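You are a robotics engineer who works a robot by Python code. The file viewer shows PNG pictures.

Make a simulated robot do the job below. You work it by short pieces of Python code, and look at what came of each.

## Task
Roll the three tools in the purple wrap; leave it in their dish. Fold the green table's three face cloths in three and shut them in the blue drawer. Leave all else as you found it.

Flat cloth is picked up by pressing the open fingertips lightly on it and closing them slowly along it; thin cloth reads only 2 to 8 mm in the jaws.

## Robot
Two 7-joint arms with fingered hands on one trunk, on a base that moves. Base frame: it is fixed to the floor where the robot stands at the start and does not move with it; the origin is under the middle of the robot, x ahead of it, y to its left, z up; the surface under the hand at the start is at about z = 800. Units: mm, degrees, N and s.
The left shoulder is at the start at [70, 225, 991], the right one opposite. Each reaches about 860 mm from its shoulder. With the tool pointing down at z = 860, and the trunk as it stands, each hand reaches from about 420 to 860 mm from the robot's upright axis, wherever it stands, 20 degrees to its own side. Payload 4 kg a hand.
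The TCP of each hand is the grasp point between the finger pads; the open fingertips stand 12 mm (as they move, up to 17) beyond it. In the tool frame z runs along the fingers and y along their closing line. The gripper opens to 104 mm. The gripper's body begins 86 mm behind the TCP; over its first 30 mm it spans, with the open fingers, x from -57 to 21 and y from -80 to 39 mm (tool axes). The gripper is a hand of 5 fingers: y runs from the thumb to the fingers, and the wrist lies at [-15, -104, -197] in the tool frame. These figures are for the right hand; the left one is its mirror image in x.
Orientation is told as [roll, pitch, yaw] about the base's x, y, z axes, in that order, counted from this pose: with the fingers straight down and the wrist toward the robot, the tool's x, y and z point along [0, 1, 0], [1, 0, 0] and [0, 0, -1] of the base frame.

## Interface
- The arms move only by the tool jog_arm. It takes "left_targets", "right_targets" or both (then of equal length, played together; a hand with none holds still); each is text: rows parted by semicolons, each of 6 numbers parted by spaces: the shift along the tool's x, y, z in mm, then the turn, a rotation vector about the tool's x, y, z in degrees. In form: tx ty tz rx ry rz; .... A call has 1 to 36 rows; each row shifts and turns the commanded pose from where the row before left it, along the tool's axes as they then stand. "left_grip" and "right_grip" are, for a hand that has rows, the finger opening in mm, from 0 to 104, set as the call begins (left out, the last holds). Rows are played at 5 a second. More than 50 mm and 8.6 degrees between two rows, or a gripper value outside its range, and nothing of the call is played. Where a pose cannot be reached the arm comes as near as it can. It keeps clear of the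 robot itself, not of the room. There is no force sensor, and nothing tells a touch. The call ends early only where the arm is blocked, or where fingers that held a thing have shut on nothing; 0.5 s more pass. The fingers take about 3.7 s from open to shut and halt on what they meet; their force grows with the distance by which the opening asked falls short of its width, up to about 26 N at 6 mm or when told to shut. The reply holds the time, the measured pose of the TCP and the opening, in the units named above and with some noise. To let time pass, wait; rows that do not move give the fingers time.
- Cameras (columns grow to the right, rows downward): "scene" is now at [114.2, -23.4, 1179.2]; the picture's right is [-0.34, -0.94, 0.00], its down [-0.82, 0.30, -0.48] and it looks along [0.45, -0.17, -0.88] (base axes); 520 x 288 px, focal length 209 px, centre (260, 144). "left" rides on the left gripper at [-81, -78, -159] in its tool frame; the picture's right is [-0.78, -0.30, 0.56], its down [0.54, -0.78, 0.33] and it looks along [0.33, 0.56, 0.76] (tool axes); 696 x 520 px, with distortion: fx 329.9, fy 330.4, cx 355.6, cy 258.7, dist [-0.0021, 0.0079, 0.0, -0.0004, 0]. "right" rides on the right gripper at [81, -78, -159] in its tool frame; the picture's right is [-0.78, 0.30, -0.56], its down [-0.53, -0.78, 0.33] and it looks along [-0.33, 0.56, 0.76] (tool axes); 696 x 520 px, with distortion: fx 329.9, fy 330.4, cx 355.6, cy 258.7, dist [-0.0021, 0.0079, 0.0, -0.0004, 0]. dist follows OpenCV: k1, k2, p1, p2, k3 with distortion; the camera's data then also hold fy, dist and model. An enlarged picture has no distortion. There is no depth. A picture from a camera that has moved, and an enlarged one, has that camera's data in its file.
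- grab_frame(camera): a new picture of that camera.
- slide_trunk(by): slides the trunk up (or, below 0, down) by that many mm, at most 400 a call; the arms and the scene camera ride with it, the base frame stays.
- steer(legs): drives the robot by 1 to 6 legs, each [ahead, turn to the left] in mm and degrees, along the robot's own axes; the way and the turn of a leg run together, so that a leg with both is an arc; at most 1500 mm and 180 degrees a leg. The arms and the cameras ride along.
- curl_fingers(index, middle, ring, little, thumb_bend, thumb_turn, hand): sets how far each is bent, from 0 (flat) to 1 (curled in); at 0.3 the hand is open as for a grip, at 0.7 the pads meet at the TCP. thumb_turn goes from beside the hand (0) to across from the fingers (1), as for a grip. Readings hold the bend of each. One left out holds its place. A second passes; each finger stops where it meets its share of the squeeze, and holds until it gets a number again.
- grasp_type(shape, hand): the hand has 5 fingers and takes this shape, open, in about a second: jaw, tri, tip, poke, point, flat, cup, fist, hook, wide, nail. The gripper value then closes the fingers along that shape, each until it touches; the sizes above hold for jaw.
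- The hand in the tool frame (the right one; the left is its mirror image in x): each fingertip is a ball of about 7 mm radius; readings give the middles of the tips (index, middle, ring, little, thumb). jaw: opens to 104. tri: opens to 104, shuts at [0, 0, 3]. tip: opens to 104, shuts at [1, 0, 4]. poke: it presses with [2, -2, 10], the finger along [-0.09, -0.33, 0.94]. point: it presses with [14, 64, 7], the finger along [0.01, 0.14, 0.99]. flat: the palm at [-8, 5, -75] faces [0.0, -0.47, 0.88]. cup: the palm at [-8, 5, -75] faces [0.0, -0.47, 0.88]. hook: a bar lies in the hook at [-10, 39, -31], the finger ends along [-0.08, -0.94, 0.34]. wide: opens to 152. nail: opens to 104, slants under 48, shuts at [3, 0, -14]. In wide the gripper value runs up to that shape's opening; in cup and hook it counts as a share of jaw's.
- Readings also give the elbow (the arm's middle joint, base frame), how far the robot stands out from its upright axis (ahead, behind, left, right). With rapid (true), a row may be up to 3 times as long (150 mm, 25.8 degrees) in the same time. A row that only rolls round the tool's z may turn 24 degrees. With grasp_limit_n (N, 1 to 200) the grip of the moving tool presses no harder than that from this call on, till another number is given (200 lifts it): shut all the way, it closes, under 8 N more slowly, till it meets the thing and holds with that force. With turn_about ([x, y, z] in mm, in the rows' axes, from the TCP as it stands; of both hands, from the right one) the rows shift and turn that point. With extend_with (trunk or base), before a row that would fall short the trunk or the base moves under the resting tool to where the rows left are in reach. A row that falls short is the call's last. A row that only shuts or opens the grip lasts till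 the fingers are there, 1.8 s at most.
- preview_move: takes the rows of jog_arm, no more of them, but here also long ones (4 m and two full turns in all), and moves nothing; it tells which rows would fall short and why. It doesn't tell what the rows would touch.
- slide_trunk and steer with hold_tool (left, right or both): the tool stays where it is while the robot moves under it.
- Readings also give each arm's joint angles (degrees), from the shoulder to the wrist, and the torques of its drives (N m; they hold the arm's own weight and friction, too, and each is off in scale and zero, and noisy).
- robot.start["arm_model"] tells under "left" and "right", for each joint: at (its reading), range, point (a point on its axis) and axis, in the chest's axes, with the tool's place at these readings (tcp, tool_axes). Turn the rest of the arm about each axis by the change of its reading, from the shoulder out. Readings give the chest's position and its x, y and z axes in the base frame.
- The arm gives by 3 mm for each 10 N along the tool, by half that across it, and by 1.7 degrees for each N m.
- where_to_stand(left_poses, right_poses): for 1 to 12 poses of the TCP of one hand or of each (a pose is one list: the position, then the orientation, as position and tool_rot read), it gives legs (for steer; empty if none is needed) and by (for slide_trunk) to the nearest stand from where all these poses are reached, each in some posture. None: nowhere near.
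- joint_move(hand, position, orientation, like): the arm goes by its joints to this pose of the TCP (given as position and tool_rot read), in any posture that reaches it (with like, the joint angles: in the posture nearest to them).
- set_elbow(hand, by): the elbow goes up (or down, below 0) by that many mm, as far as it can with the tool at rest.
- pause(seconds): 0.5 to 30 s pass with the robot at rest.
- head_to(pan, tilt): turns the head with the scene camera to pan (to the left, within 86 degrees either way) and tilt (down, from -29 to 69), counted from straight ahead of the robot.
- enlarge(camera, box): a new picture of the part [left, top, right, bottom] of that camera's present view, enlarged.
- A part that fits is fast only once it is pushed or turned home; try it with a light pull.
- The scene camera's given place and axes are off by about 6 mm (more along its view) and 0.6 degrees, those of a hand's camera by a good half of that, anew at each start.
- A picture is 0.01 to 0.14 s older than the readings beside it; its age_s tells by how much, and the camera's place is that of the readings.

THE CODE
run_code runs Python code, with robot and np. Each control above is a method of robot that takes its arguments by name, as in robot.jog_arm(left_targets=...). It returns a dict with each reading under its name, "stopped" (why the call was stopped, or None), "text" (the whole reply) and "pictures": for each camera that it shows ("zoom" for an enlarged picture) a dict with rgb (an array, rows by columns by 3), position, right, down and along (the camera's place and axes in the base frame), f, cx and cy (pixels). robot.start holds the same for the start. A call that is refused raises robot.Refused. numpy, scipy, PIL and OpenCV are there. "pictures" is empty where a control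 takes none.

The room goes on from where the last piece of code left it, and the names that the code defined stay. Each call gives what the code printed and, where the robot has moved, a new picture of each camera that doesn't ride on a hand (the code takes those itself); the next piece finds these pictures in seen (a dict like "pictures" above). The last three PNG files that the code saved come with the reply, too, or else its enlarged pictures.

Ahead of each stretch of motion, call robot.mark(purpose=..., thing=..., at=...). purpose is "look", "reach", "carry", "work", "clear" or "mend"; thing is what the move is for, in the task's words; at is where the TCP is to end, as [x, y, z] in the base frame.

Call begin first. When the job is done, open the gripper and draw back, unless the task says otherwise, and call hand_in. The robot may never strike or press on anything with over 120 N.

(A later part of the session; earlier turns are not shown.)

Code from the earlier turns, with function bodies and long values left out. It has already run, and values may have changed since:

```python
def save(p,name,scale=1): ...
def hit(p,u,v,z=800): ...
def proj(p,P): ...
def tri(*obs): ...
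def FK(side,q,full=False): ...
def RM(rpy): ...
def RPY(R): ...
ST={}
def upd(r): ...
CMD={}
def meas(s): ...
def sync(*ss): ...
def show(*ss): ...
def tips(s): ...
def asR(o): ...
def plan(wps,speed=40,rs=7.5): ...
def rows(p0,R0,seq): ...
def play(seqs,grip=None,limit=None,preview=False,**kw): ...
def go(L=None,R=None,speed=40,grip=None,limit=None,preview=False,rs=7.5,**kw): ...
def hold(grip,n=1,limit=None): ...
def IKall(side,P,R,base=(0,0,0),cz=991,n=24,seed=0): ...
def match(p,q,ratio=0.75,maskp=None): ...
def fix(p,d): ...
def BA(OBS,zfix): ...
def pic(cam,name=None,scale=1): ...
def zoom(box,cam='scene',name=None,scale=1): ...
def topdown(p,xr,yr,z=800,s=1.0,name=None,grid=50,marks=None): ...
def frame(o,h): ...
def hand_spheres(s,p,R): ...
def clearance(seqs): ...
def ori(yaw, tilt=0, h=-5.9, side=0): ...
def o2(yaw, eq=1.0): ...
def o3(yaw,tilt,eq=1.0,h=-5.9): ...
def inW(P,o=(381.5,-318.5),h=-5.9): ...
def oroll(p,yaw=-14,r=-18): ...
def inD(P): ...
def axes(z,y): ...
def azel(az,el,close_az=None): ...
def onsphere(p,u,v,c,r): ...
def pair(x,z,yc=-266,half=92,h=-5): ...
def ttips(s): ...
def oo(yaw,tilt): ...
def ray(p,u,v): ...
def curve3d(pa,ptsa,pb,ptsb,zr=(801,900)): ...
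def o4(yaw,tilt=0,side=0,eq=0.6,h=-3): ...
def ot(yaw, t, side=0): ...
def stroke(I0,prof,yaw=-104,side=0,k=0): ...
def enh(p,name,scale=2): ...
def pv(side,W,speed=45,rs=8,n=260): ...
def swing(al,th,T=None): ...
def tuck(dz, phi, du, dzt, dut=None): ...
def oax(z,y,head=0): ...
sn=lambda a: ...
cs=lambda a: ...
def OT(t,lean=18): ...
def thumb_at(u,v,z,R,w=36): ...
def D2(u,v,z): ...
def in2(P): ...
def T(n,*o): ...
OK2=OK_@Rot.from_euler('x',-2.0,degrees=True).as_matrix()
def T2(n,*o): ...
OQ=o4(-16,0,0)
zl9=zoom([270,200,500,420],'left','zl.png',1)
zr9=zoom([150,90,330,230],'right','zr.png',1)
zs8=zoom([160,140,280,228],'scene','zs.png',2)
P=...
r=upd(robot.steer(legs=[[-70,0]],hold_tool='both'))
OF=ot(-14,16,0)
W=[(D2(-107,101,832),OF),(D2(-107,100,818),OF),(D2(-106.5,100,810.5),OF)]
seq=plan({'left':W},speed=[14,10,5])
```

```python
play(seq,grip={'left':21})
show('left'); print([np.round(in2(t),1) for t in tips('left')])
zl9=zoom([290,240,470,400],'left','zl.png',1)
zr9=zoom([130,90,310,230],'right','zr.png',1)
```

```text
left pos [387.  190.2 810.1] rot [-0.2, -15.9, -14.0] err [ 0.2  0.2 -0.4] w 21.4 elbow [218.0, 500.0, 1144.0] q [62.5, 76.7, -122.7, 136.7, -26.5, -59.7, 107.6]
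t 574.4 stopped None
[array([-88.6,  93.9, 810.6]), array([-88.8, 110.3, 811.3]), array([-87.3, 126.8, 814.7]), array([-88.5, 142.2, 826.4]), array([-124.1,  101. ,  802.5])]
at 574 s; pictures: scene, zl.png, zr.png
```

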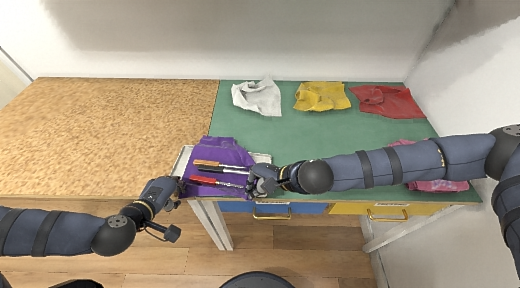

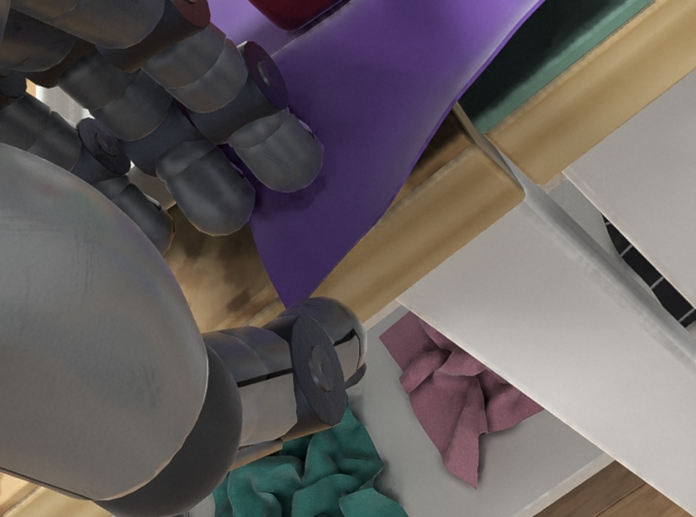

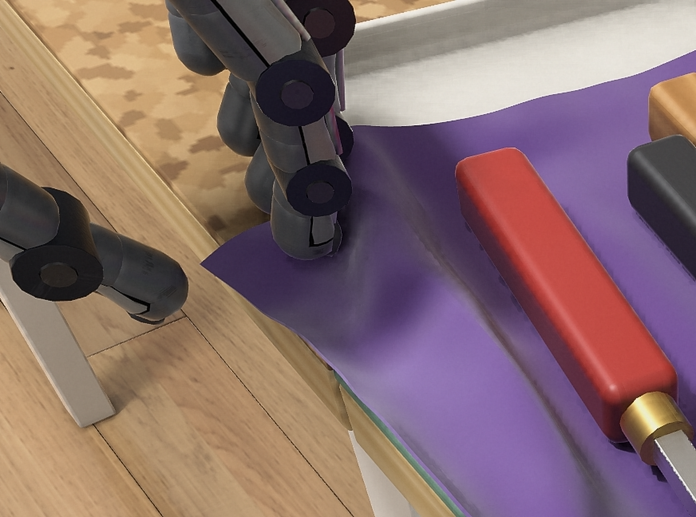

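```python
OF=ot(-14,21,0)
go(L=[(D2(-107,100.5,808.8),OF)],speed=3,rs=3)
print([np.round(in2(t),1) for t in tips('left')])
sq=[(D2(-107,100.5,z),OF) for z in (808.8,809,809.5,810.2,811,811.3,811.3,811.3,811.3)]
play({'left':sq},grip={'left':0},limit=14)
show('left'); t=np.array(ttips('left')); print(np.linalg.norm(t[0]-t[4]).round(1))
zl9=zoom([290,240,470,400],'left','zl.png',1)
zr9=zoom([130,90,310,230],'right','zr.png',1)
```

```text
[array([-89.4,  94.3, 810.6]), array([-89.6, 110.8, 811.4]), array([-88.5, 127.2, 814.9]), array([-90.8, 142.6, 826.5]), array([-123.9,  101.4,  799.5])]
left pos [386.5 191.  811.3] rot [0.2, -20.8, -14.1] err [0.1 0.4 0. ] w 0.0 elbow [216.0, 500.0, 1137.0] q [58.7, 76.3, -123.1, 135.9, -36.1, -62.8, 112.2]
t 578.5 stopped None
9.5
at 579 s; pictures: scene, zl.png, zr.png
```

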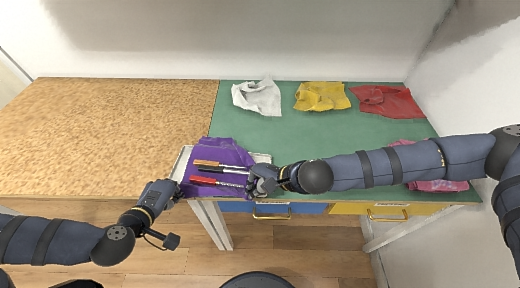

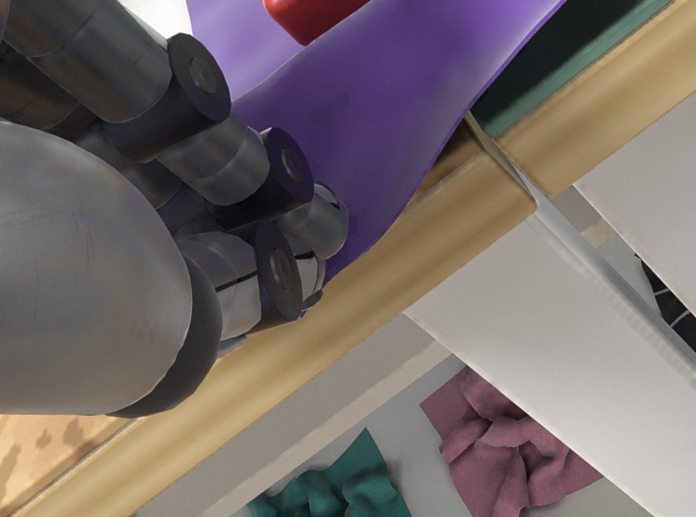

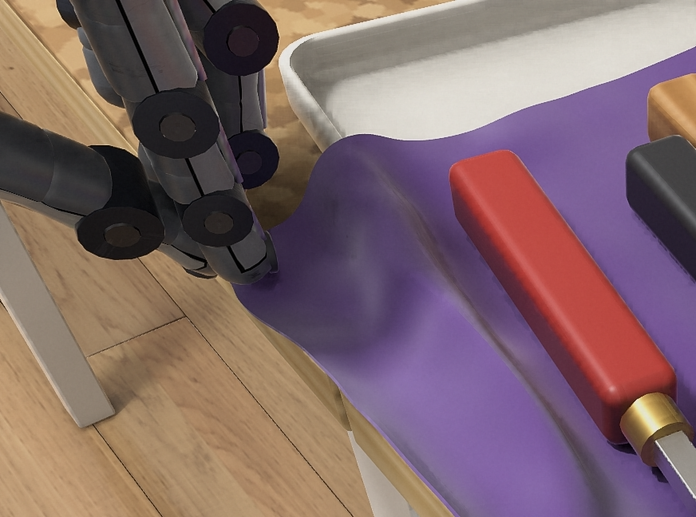

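```python
robot.mark(purpose='mend',thing='purple wrap',at=D2(-112,101,826).tolist())
OF=ot(-14,26,0)
go(L=[(D2(-109,101,820),ot(-14,23,0)),(D2(-112,101,826),OF),(D2(-112,101,826),OF)],speed=5,rs=3,grip={'left':24})
show('left'); print([np.round(in2(t),1) for t in tips('left')])
zl9=zoom([290,240,470,400],'left','zl.png',1)
zr9=zoom([130,90,310,230],'right','zr.png',1)
zs9=zoom([160,165,220,210],'scene','zs.png',2)
```

```text
left pos [381.2 192.4 826.3] rot [0.3, -25.8, -14.2] err [-0.4  0.3  0.3] w 22.9 elbow [207.0, 503.0, 1138.0] q [56.1, 77.7, -123.6, 137.3, -44.5, -66.1, 114.9]
t 579.6 stopped None
[array([-93.8,  94.5, 830.6]), array([-94.1, 111.6, 830.4]), array([-94.2, 126.6, 834.9]), array([-96.6, 143.5, 846.6]), array([-128.7,  101.7,  814.8])]
at 580 s; pictures: scene, zl.png, zr.png, zs.png
```

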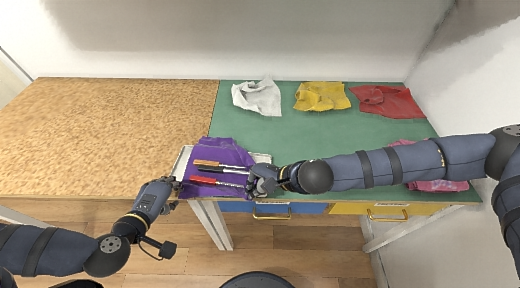

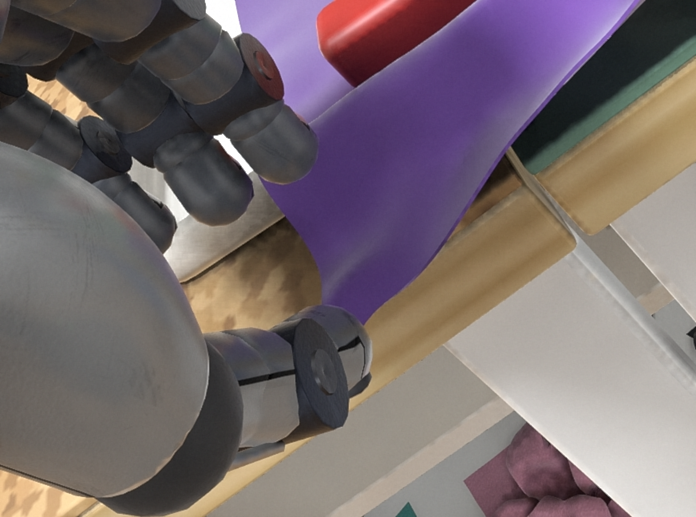

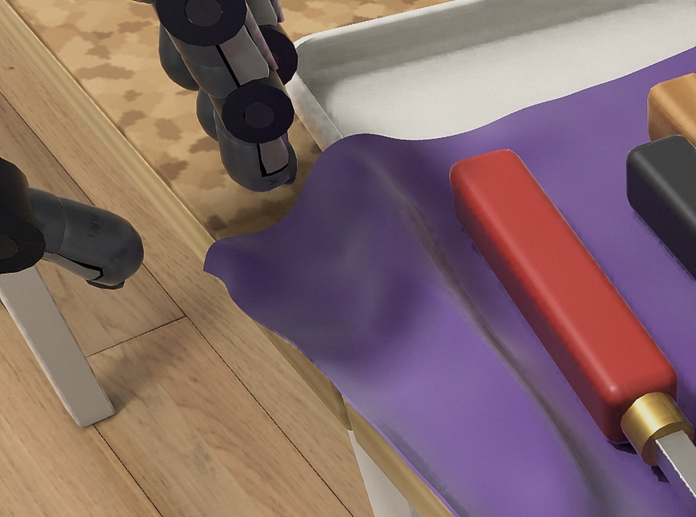

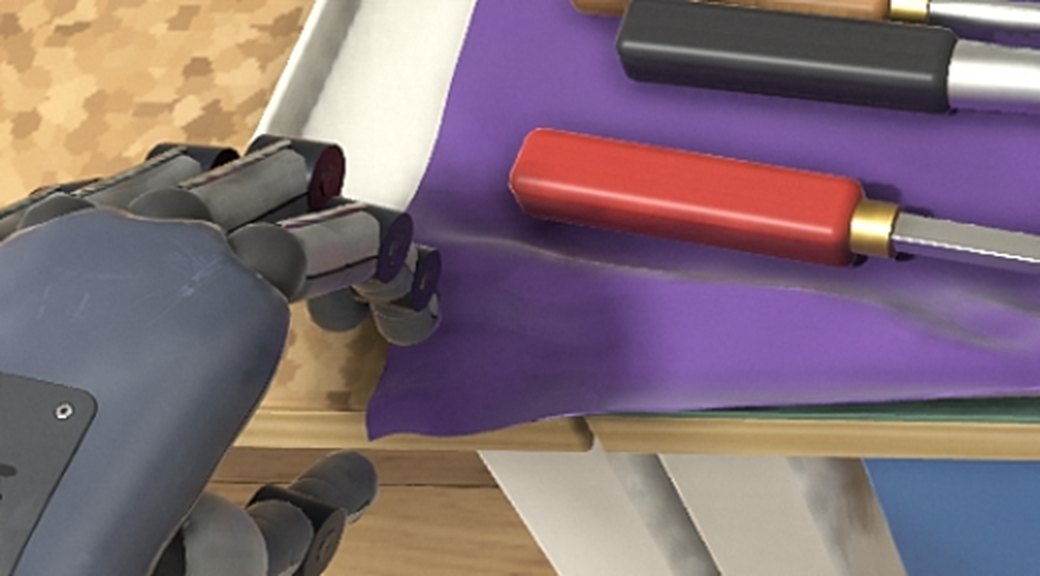

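```python
T('corner',(zr9,203,270),(zs9,184.5,220))
print('near edge'); P=curve3d(zl9,[(365,322),(395,293),(425,268),(450,235),(480,190),(510,145),(560,85),(630,10)],zs9,[(184.5,220),(205,217),(230,218),(255,215),(280,208),(320,206),(380,203),(440,200),(519,197)],zr=(792,830)); print([np.round(in2(p),0) for p in P])
P=curve3d(zl9,[(365,322),(395,293),(425,268),(450,235),(480,190),(510,145)],zr9,[(203,270),(222,280),(235,305),(270,330),(310,358),(345,395),(400,462),(450,516)],zr=(792,830)); print([np.round(in2(p),0) for p in P])
print('table edge',[np.round(in2(hit(zl9,u,v,800.5)),0) for u,v in [(180,425),(450,240),(525,185),(690,55)]])
```

```text
corner [385.1 200.3 794.7] [0.2, 0.2] [-110.2  109.7  794.7]
near edge
(365, 322) [385.1 193.6 796.5] 0.2
(395, 293) [384.3 185.1 798. ] 0.3
(425, 268) [383.1 177.2 799. ] 0.3
(450, 235) [382.2 169.2 802. ] 0.3
(480, 190) [381.8 159.2 806. ] 0.3
(510, 145) [381.8 149.6 809.5] 0.6
(560, 85) [379.3 136.  814.5] 0.4
(630, 10) [376.8 119.1 819. ] 0.4
[array([-109.,  103.,  796.]), array([-108.,   95.,  798.]), array([-108.,   87.,  799.]), array([-107.,   79.,  802.]), array([-105.,   69.,  806.]), array([-103.,   59.,  810.]), array([-103.,   46.,  814.]), array([-102.,   29.,  819.])]
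(365, 322) [385.7 193.8 796. ] 0.3
(395, 293) [383.7 184.9 798.5] 0.8
(425, 268) [382.5 177.1 799.5] 0.4
(450, 235) [382.2 169.2 802. ] 0.7
(480, 190) [381.8 159.2 806. ] 0.8
(510, 145) [380.5 149.6 810.5] 0.2
[array([-108.,  103.,  796.]), array([-109.,   94.,  798.]), array([-108.,   86.,  800.]), array([-107.,   79.,  802.]), array([-105.,   69.,  806.]), array([-105.,   59.,  810.])]
table edge [array([-111.,  148.,  800.]), array([-106.,   80.,  800.]), array([-104.,   62.,  800.]), array([-98.,  25., 800.])]
at 580 s; pictures: none, as the robot has not moved
```

```python
def th2(u,v,z,R,w=23): return (D2(u,v,z)-R@np.array([0,-(w/2+7.5),3.0]),R)
OF=ot(-20,28,0)
W=[th2(-122,62,808,OF),th2(-111,54,805,OF),th2(-102,54,810,OF),th2(-101,70,811,OF),th2(-102,91,811,OF)]
seq=plan({'left':W},speed=[18,7,5,7,7]); print(clearance(seq)); pv('left',W)
```

```text
[150, 134, 126, 121, 119, 118, 119, 126, 134, 140, 147, 154]
3 every row is in reach
at 580 s; pictures: scene
```

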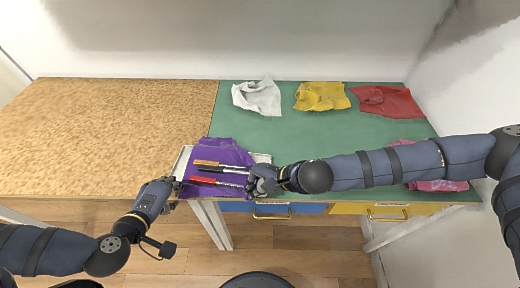

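```python
OF=ot(-22,33,0)
W=[th2(-122,60,810,OF),th2(-111,50,807.5,OF),th2(-101,50,810.5,OF),th2(-101,68,811,OF),th2(-102,91,811,OF)]
seq=plan({'left':W},speed=[18,7,5,7,7]); print(clearance(seq)); pv('left',W)
robot.mark(purpose='reach',thing='purple wrap',at=W[-1][0].tolist())
play(seq)
show('left'); print([np.round(in2(t),1) for t in tips('left')])
zl9=zoom([290,240,470,400],'left','zl.png',1)
zr9=zoom([130,90,310,230],'right','zr.png',1)
```

```text
[150, 134, 125, 120, 117, 115, 115, 119, 128, 135, 142, 148, 155]
3 every row is in reach
left pos [402.3 175.6 823.6] rot [0.1, -33.1, -22.0] err [-0.4  0.7 -0.3] w 23.4 elbow [208.0, 501.0, 1130.0] q [50.9, 76.5, -118.2, 130.7, -57.5, -59.4, 121.0]
t 582.7 stopped None
[array([-71.6,  79.9, 830.3]), array([-69.4,  96.9, 829.9]), array([-67. , 111.4, 833.8]), array([-68.8, 129.1, 845.6]), array([-102.9,   91.3,  810.1])]
at 583 s; pictures: scene, zl.png, zr.png
```

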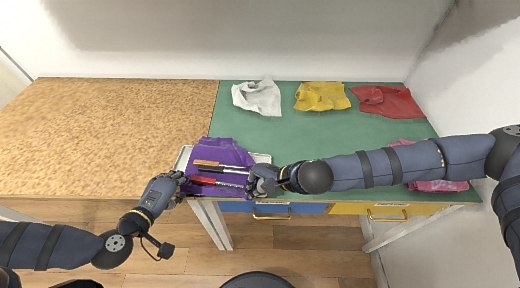

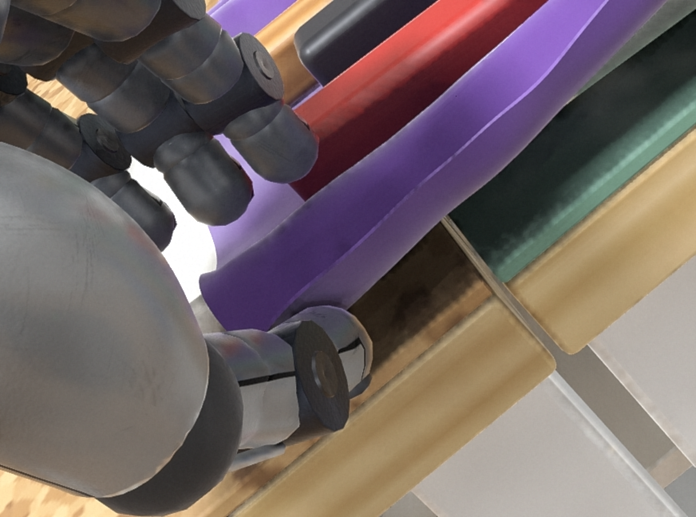

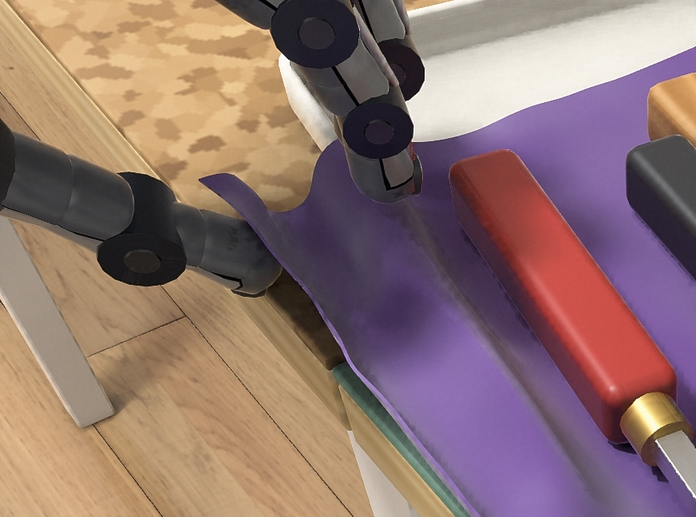

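```python
go(L=[th2(-92,97,814,OF)],speed=6)
p0=CMD['left'][0].copy(); OF2=ot(-22,26,0); p1=D2(-90,96,828.5)
sq=plan({'left':[(p1,OF2)]},speed=3,rs=2)['left']; sq+= [sq[-1]]*5
play({'left':sq},grip={'left':0},limit=14)
show('left'); t=np.array(ttips('left')); print(np.linalg.norm(t[0]-t[4]).round(1))
zl9=zoom([290,240,470,400],'left','zl.png',1)
zr9=zoom([130,90,310,230],'right','zr.png',1)
```

```text
left pos [402.  182.  828.9] rot [0.0, -26.2, -22.0] err [-0.2 -0.8  0.4] w 0.0 elbow [197.0, 508.0, 1146.0] q [54.7, 80.2, -116.3, 134.1, -45.1, -52.2, 113.6]
t 586.0 stopped None
8.8
at 586 s; pictures: scene, zl.png, zr.png
```

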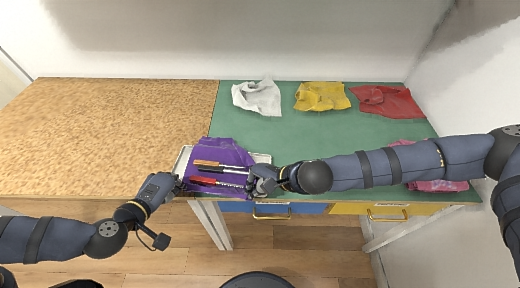

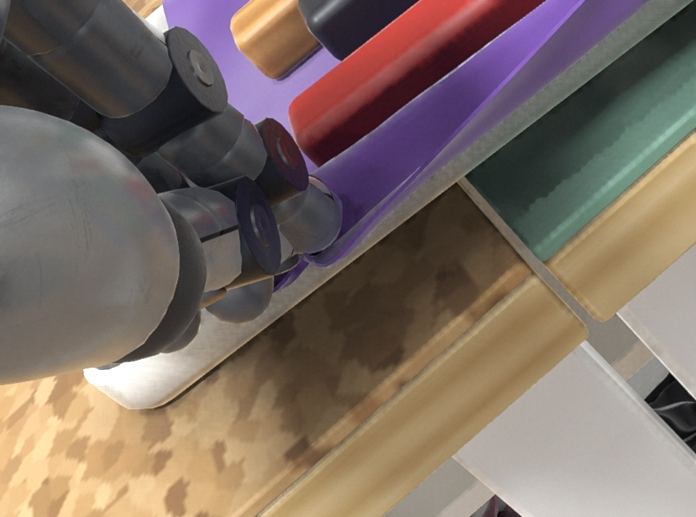

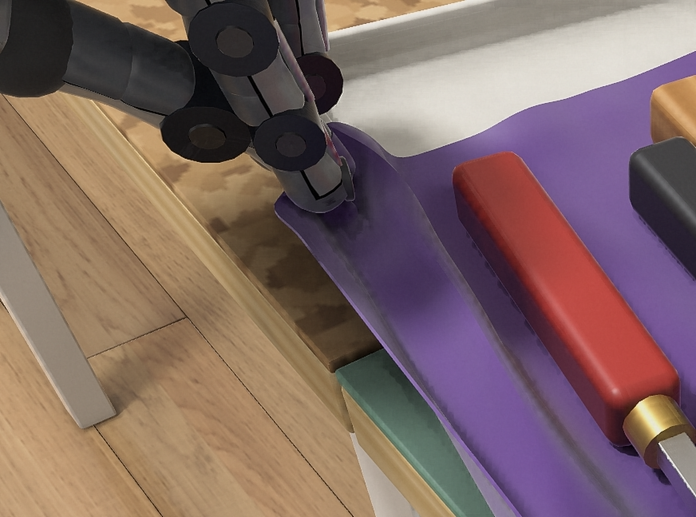

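```python
print(ttips('left'))
robot.mark(purpose='work',thing='purple wrap',at=D2(-84,98,846).tolist())
go(L=[(D2(-84,98,846),ot(-22,18,0))],speed=6,rs=4)
show('left'); t=np.array(ttips('left')); print(np.linalg.norm(t[0]-t[4]).round(1))
zl9=zoom([290,240,470,400],'left','zl.png',1)
zr9=zoom([130,70,310,210],'right','zr.png',1)
```

```text
[[ -5.3   4.7   4.6]
 [ 13.    0.1   4.3]
 [ 27.3  -0.6   1.3]
 [ 42.6   1.9 -11.9]
 [  2.4   5.3   0.4]]
left pos [407.9 182.7 845.7] rot [-0.1, -18.1, -21.9] err [-0.5 -0.8 -0.3] w 0.0 elbow [191.0, 512.0, 1161.0] q [61.8, 82.9, -113.2, 137.8, -22.0, -46.7, 98.4]
t 587.6 stopped None
8.3
at 588 s; pictures: scene, zl.png, zr.png
```

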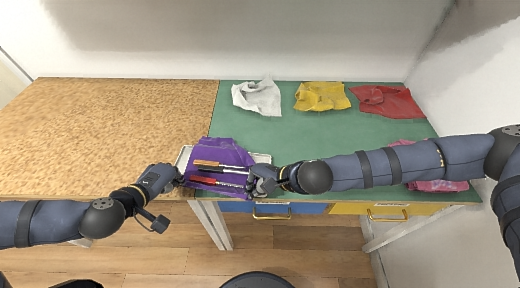

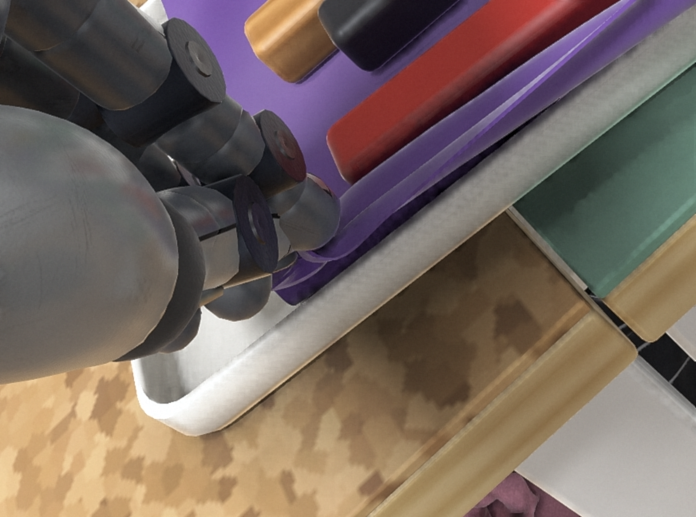

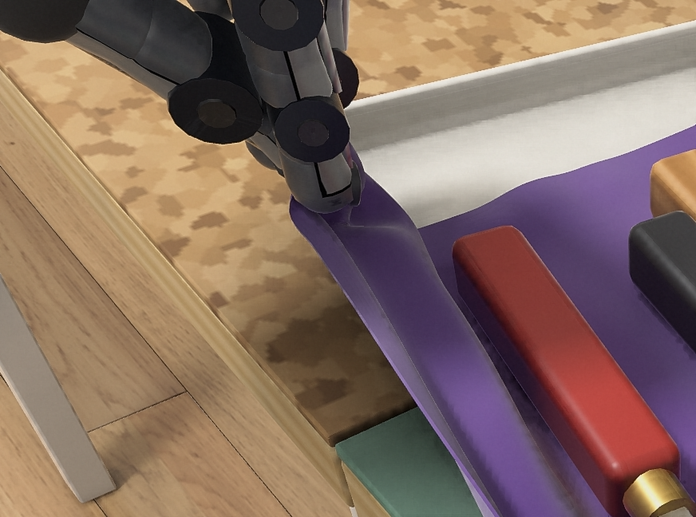

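```python
WL=[(D2(-68,99,868),ot(-18,10,-3)),(D2(-45,100,882),ot(-16,4,-5)),(D2(-24,100,887),ot(-14,0,-6))]
WR=[(D2(-71,-106,859),ot(18,0,25)),(D2(-49,-106,873),ot(10,0,22)),(D2(-27,-106,881),ot(2,0,20))]
seq=plan({'left':WL,'right':WR},speed=9,rs=4); print(clearance(seq)); 
r=play(seq,preview=True)
robot.mark(purpose='work',thing='purple wrap',at=WL[-1][0].tolist())
play(seq)
show('left','right')
pl=pic('left','l.png',1); pr=pic('right','r.png',1); zs8=zoom([165,130,285,210],'scene','zs.png',2)
```

```text
[139, 129, 120, 112, 105, 99, 92, 85, 78]
9 rows: every row is in reach
left fingertips at the last pose, as now bent (base frame): [[472.0, 167.0, 882.0], [471.0, 186.0, 881.0], [474.0, 200.0, 883.0], [480.0, 216.0, 894.0], [474.0, 175.0, 885.0]]
right fingertips at the last pose, as now bent (base frame): [[426.0, -21.0, 879.0], [424.0, -36.0, 872.0], [424.0, -54.0, 871.0], [427.0, -72.0, 878.0], [416.0, -27.0, 877.0]]
left pos [467.8 173.3 887. ] rot [-6.1, 0.1, -14.2] err [ 0.2 -0.1  0. ] w 0.0 elbow [238.0, 495.0, 1180.0] q [83.9, 75.9, -108.2, 129.6, 39.2, -49.0, 71.0]
right pos [423.6 -27.4 881.5] rot [20.0, 0.1, 1.8] err [0.3 0.4 0.5] w 0.0 elbow [292.0, -414.0, 1132.0] q [78.7, 25.0, -104.9, 119.1, -149.8, 62.7, -72.6]
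t 589.8 stopped None
at 590 s; pictures: scene, l.png, r.png, zs.png
```

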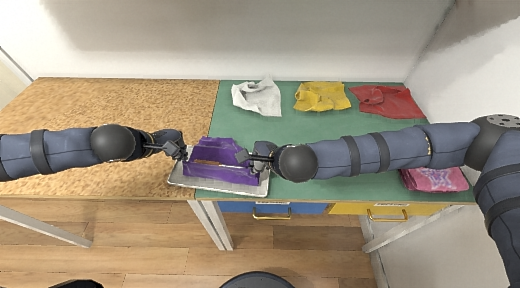

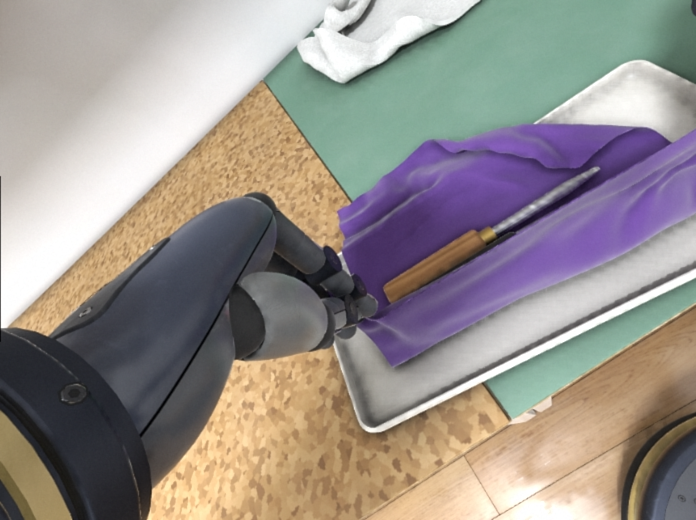

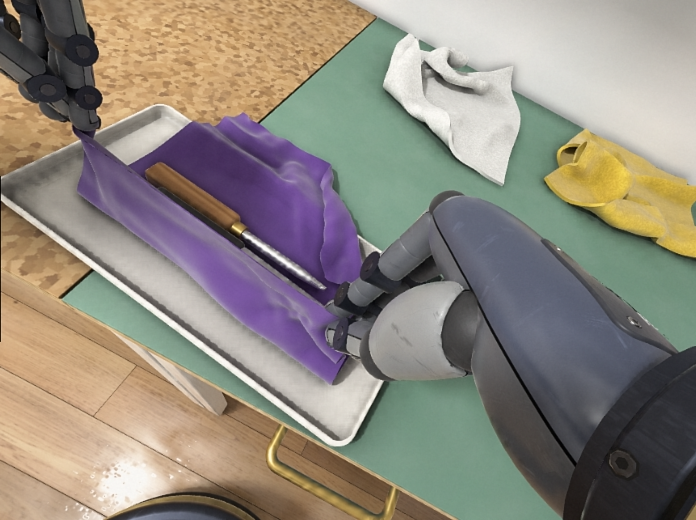

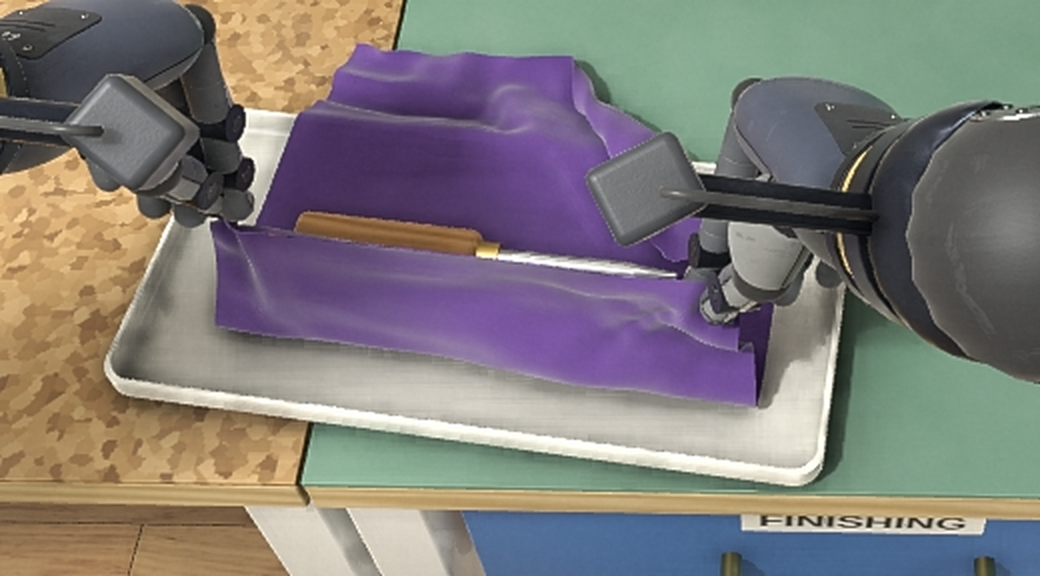

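```python
T('foot L',(pl,393,367),(pr,79,190),(zs8,108,162))
T('foot R',(pr,333,384),(zs8,378,202.5))
T('wood butt far top',(pl,383,286),(pr,160,163),(zs8,151,106))
T('wood tip',(pl,598,169),(pr,324,288),(zs8,338,137))
T('fold corner',(pl,590,166),(pr,326,277))
print([np.round(in2(hit(zs8,u/2,v/2,808)),0) for u,v in [(216,324),(330,342),(440,355),(560,382),(660,392),(756,405)]])
print([np.round(in2(hit(pl,u,v,808)),0) for u,v in [(393,367),(450,335),(520,298),(600,262),(690,220)]])
```

```text
foot L [459.4 193.1 811.6] [1.3, 1.3, 0.7] [-36.  117.6 811.6]
foot R [404.8 -41.4 812.4] [0.7, 0.7] [ -42.3 -123.1  812.4]
wood butt far top [510.9 160.1 819.3] [0.8, 1.0, 1.0] [ 21.1  95.6 819.3]
wood tip [468.7  -8.4 816. ] [0.4, 0.4, 0.7] [ 13.6 -77.9 816. ]
fold corner [473.6  -5.6 820.9] [1.8, 1.8] [ 17.9 -74.2 820.9]
[array([-34., 120., 808.]), array([-36.,  67., 808.]), array([-36.,  18., 808.]), array([-41., -37., 808.]), array([-40., -81., 808.]), array([ -41., -122.,  808.])]
[array([-36., 118., 808.]), array([-36.,  68., 808.]), array([-36.,  14., 808.]), array([-40., -39., 808.]), array([-44., -91., 808.])]
at 590 s; pictures: none, as the robot has not moved
```

```python
WL=[(D2(5,101,877),o4(-14,4,-6)),(D2(24,102,859),o4(-14,8,-5)),(D2(33,103,838),o4(-14,12,-3)),(D2(34,104,829),o4(-14,12,-2))]
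WR=[(D2(0,-105,879),ot(0,-3,19)),(D2(20,-104,864),ot(-2,-6,17)),(D2(29,-104,843),ot(-4,-8,14)),(D2(30,-104,833),ot(-4,-8,13))]
seq=plan({'left':WL,'right':WR},speed=[10,9,8,5],rs=4); print(clearance(seq)); 
r=play(seq,preview=True)
robot.mark(purpose='work',thing='purple wrap',at=WL[-1][0].tolist())
play(seq)
show('left','right')
pl=pic('left','l.png',1); pr=pic('right','r.png',1); zs8=zoom([165,130,285,210],'scene','zs.png',2)
```

```text
[76, 75, 73, 70, 66, 63, 58, 53, 48, 45, 43]
11 rows: every row is in reach
left fingertips at the last pose, as now bent (base frame): [[529.0, 160.0, 823.0], [528.0, 179.0, 824.0], [531.0, 193.0, 826.0], [540.0, 208.0, 837.0], [532.0, 168.0, 826.0]]
right fingertips at the last pose, as now bent (base frame): [[483.0, -31.0, 830.0], [479.0, -47.0, 825.0], [477.0, -64.0, 827.0], [479.0, -82.0, 835.0], [472.0, -37.0, 830.0]]
left pos [525.8 165.6 830.4] rot [-4.2, 10.8, -14.5] err [ 0.6 -0.1  1.4] w 0.0 elbow [310.0, 445.0, 1170.0] q [83.8, 60.5, -110.6, 107.8, 56.4, -47.0, 59.3]
right pos [479.7 -36.7 832.9] rot [13.1, 7.9, -4.1] err [ 0.2  0.6 -0.1] w 0.0 elbow [314.0, -373.0, 1132.0] q [79.3, 17.0, -106.7, 99.9, -135.8, 60.2, -80.5]
t 592.6 stopped None
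at 593 s; pictures: scene, l.png, r.png, zs.png
```

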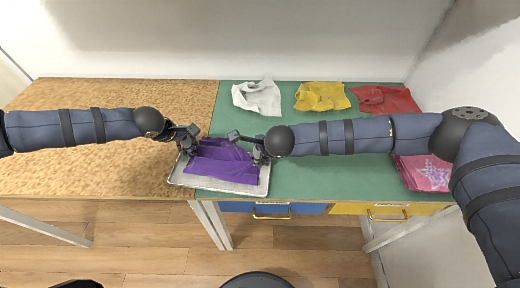

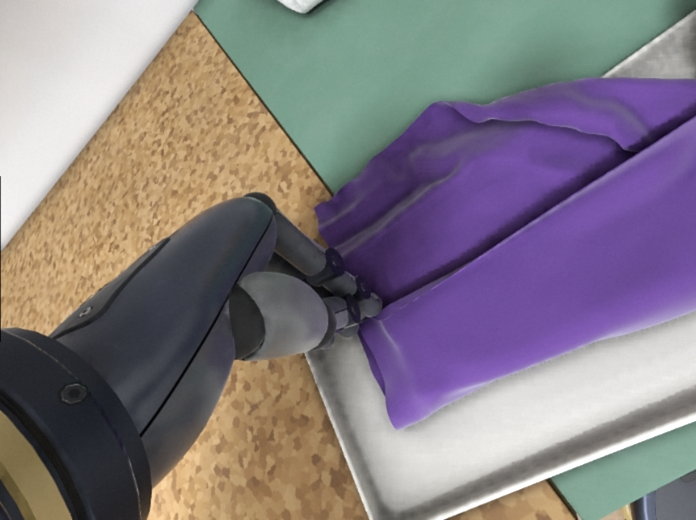

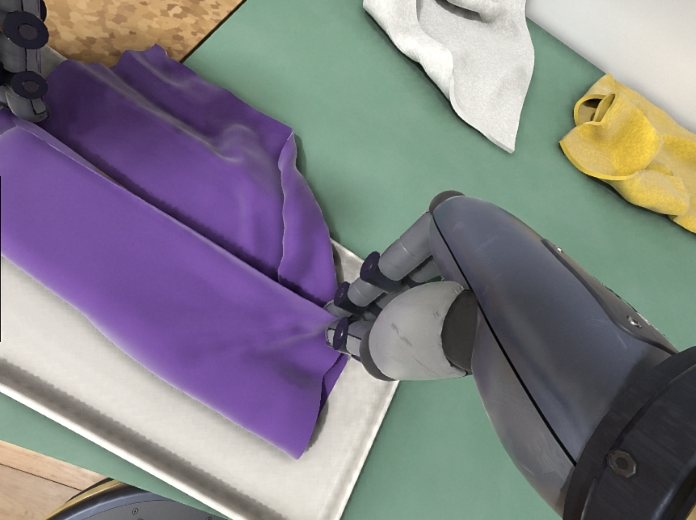

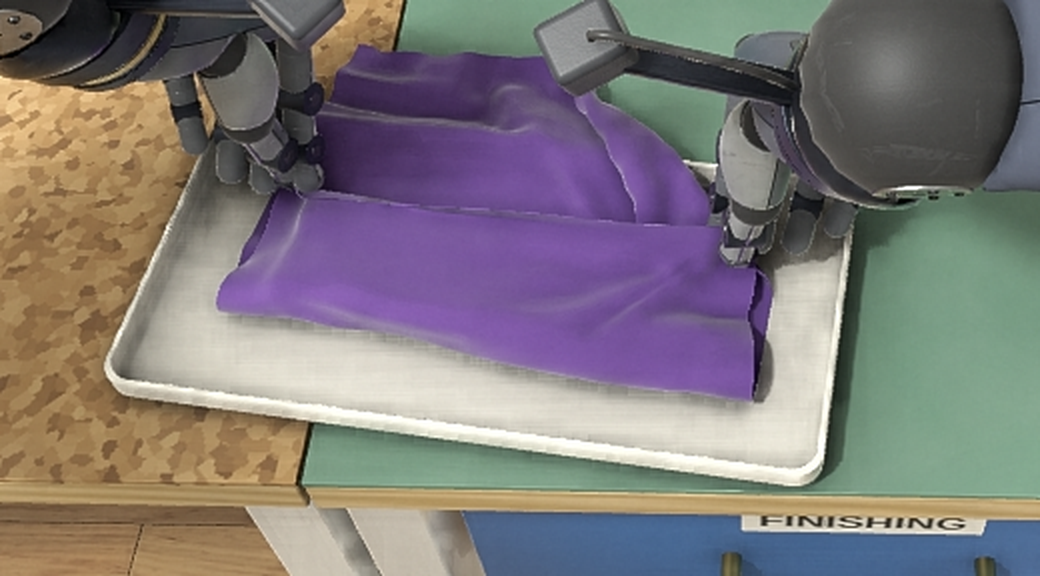

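```python
robot.mark(purpose='clear',thing='purple wrap',at=D2(100,112,862).tolist())
sq={'left':[(D2(36,104,831),CMD['left'][1])]*3,'right':[(D2(32,-104,834),CMD['right'][1])]*3}
play(sq,grip={'left':20,'right':20})
WL=[(D2(46,110,850),o4(-14,10,-4)),(D2(95,114,862),o4(-20,4,-6))]
WR=[(D2(42,-108,856),ot(-4,-6,14)),(D2(62,-95,866),ot(0,0,14))]
seq=plan({'left':WL,'right':WR},speed=[12,22]); print(clearance(seq)); play(seq)
show('left','right')
pl=pic('left','l.png',2); pr=pic('right','r.png',2); zs8=zoom([165,120,285,200],'scene','zs.png',2)
```

```text
[53, 60, 66, 71, 76]
left pos [587.1 163.7 861.5] rot [-7.0, 1.4, -20.3] err [ 0.1  0.5 -0.5] w 20.5 elbow [311.0, 444.0, 1178.0] q [85.2, 60.5, -108.9, 100.3, 61.6, -35.4, 47.1]
right pos [512.5 -35.  866. ] rot [13.8, -0.1, -0.1] err [-0.2 -0.1  0. ] w 20.3 elbow [314.0, -378.0, 1147.0] q [81.6, 17.9, -105.9, 100.0, -141.3, 57.1, -82.5]
t 595.5 stopped None
at 595 s; pictures: scene, l.png, r.png, zs.png
```

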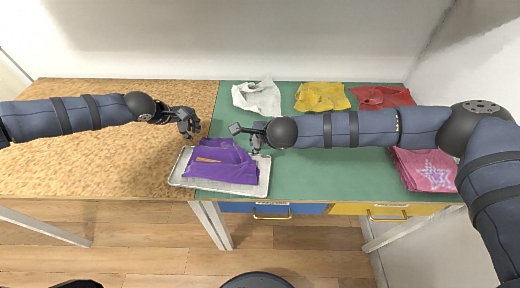

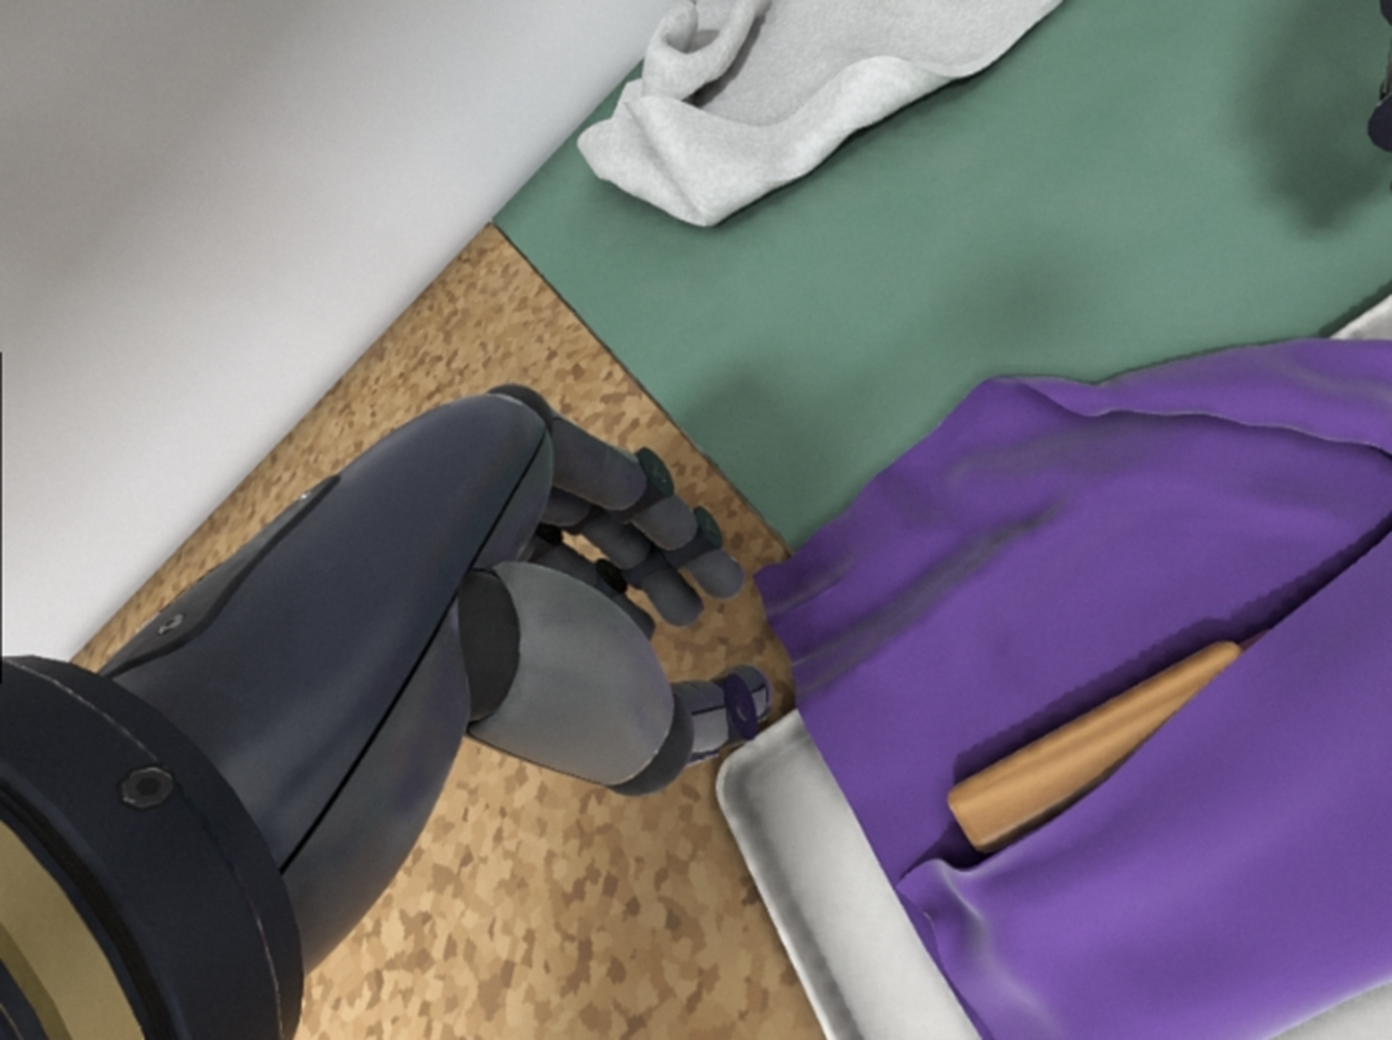

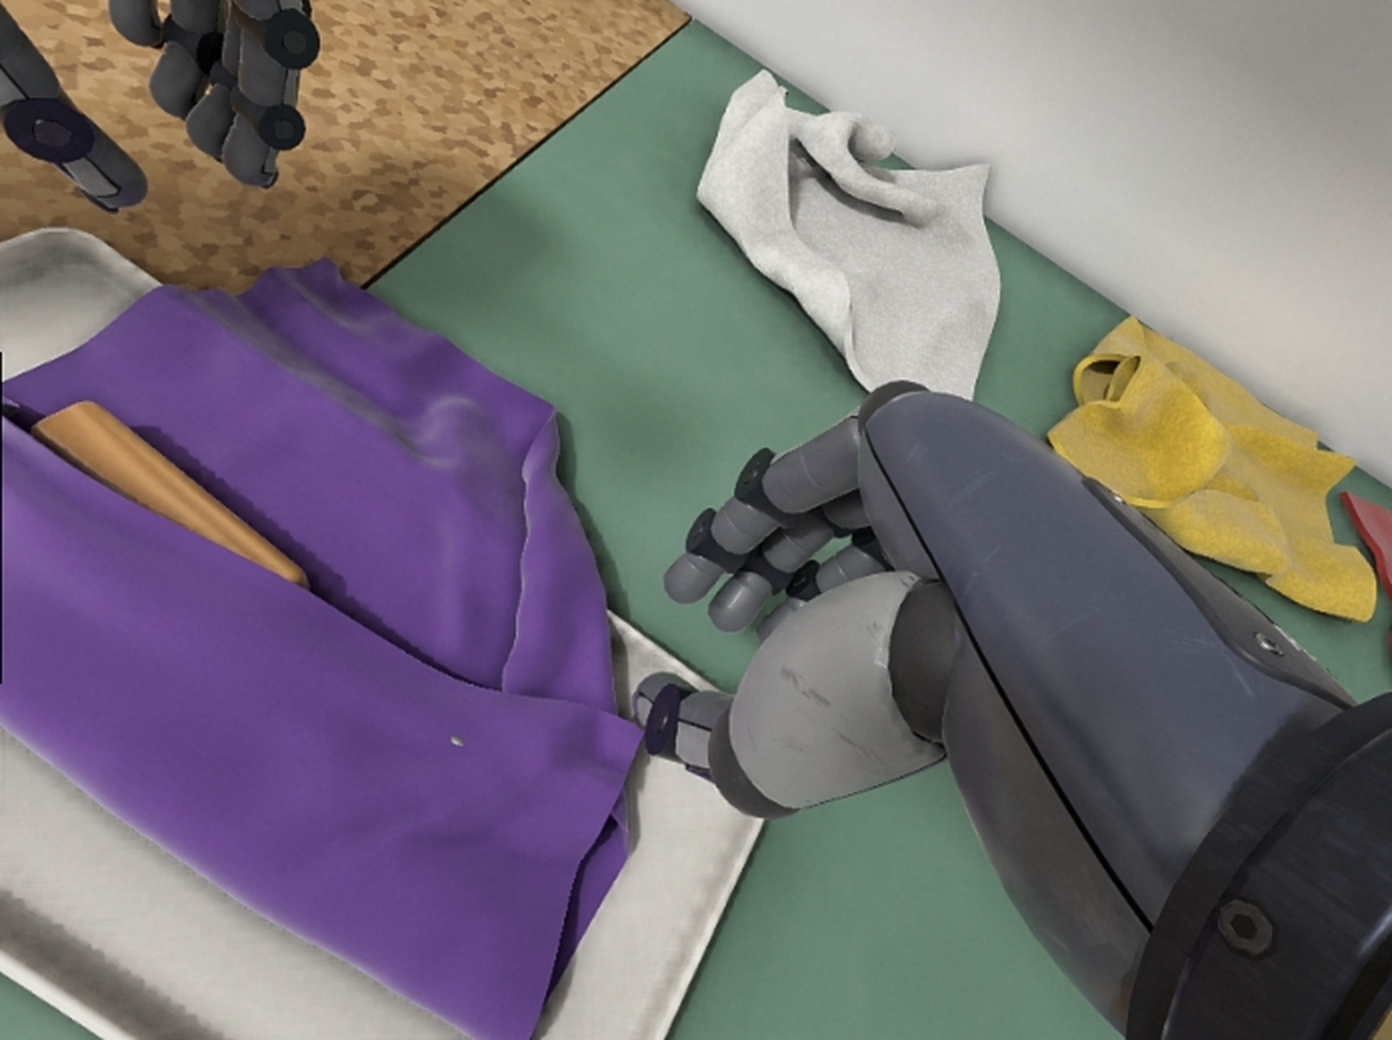

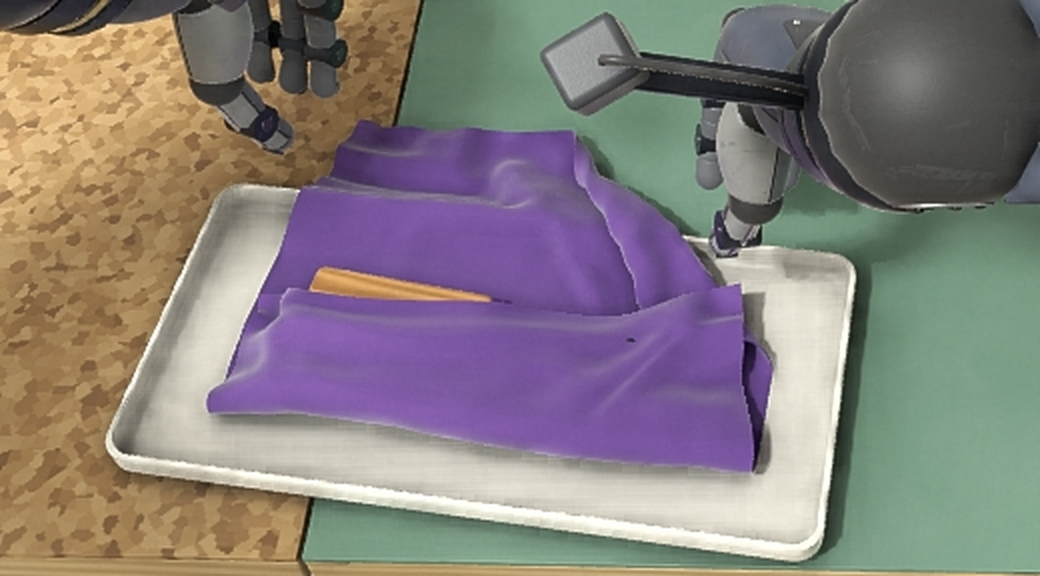

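```python
T2('wood butt far',(pl,950,800),(pr,90,402),(zs8,318,267))
T2('wood butt near',(pl,980,845),(pr,35,428),(zs8,310,290))
T2('wood neck far',(pl,1232,645),(pr,303,578),(zs8,488,296))
T2('speck',(pr,457,741),(zs8,630,340))
T2('inner L corner',(pl,900,880),(zs8,280,296))
T2('inner L peak',(pl,935,860),(zs8,287,288))
T2('inner R corner',(pr,643,730),(zs8,740,284))
T2('FL corner',(pl,757,572),(pr,328,258),(zs8,360,120))
T2('far diag end',(pl,988,378),(pr,555,410),(zs8,574,130))
print('crease',[np.round(in2(hit(zs8,u/2,v/2,808)),0) for u,v in [(208,411),(320,420),(420,437),(520,455),(620,463),(752,471)]])
print('inner edge'); P=curve3d(pr,[(20,222),(50,240),(100,268),(150,295),(200,320),(240,343)],pl,[(487,436),(510,422),(550,395),(590,358),(625,322),(660,294),(696,263)],zr=(805,840)); print([np.round(in2(p),0) for p in P])
zl9=zoom([430,330,630,520],'left','zl.png',1)
```

```text
wood butt far [520.  153.2 821. ] [0.8, 1.4, 1.8] [ 31.4  90.7 821. ]
wood butt near [506.6 155.6 822.4] [0.3, 1.1, 1.2] [ 17.8  90.4 822.4]
wood neck far [497.8  73.8 822.9] [0.2, 1.7, 1.7] [ 25.6   8.5 822.9]
speck [472.5  11.2 820.7] [0.3, 0.3] [ 13.4 -57.9 820.7]
inner L corner [516.5 178.7 805.7] [3.0, 3.0] [ 22.8 115.  805.7]
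inner L peak [511.9 168.1 818.9] [0.4, 0.4] [ 20.4 103.7 818.9]
inner R corner [495.2 -38.8 826.6] [0.4, 0.4] [  45.7 -102.3  826.6]
FL corner [623.7 147.8 804.5] [1.0, 0.7, 1.6] [134.  106.3 804.5]
far diag end [603.6  38.5 811.4] [0.9, 1.5, 0.9] [136.3  -4.8 811.4]
crease [array([-41., 122., 808.]), array([-38.,  72., 808.]), array([-40.,  26., 808.]), array([-43., -19., 808.]), array([-41., -63., 808.]), array([ -37., -120.,  808.])]
inner edge
(20, 222) [500.  145.3 829.5] 0.2
(50, 240) [496.9 126.7 831.5] 0.2
(100, 268) [495.6 100.8 825. ] 0.3
(150, 295) [495.4  73.2 815.5] 0.3
(200, 320) [492.9  40.2 818. ] 0.1
(240, 343) [493.   13.2 805. ] 10.9
[array([ 13.,  79., 830.]), array([ 14.,  60., 832.]), array([ 18.,  34., 825.]), array([ 23.,   7., 816.]), array([ 28., -25., 818.]), array([ 33., -52., 805.])]
at 595 s; pictures: zl.png
```

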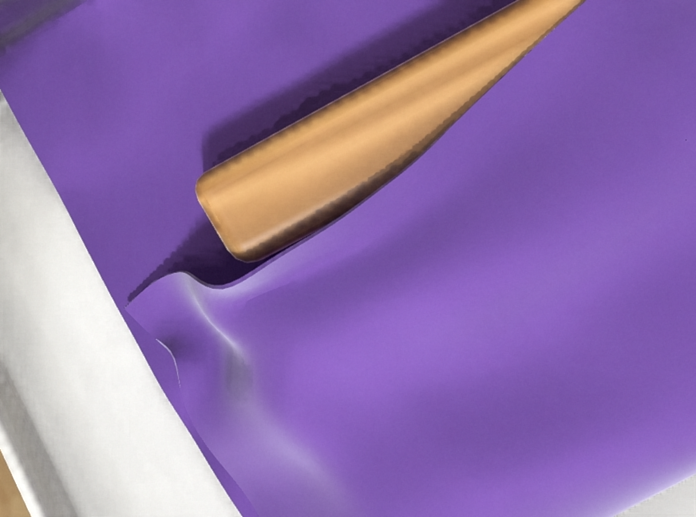

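```python
zl9=zoom([355,255,465,365],'left','zl.png',1)
zr9=zoom([70,110,210,200],'right','zr.png',1)
zs9=zoom([195,130,235,155],'scene','zs.png',2)
```

```text
at 595 s; pictures: zl.png, zr.png, zs.png
```

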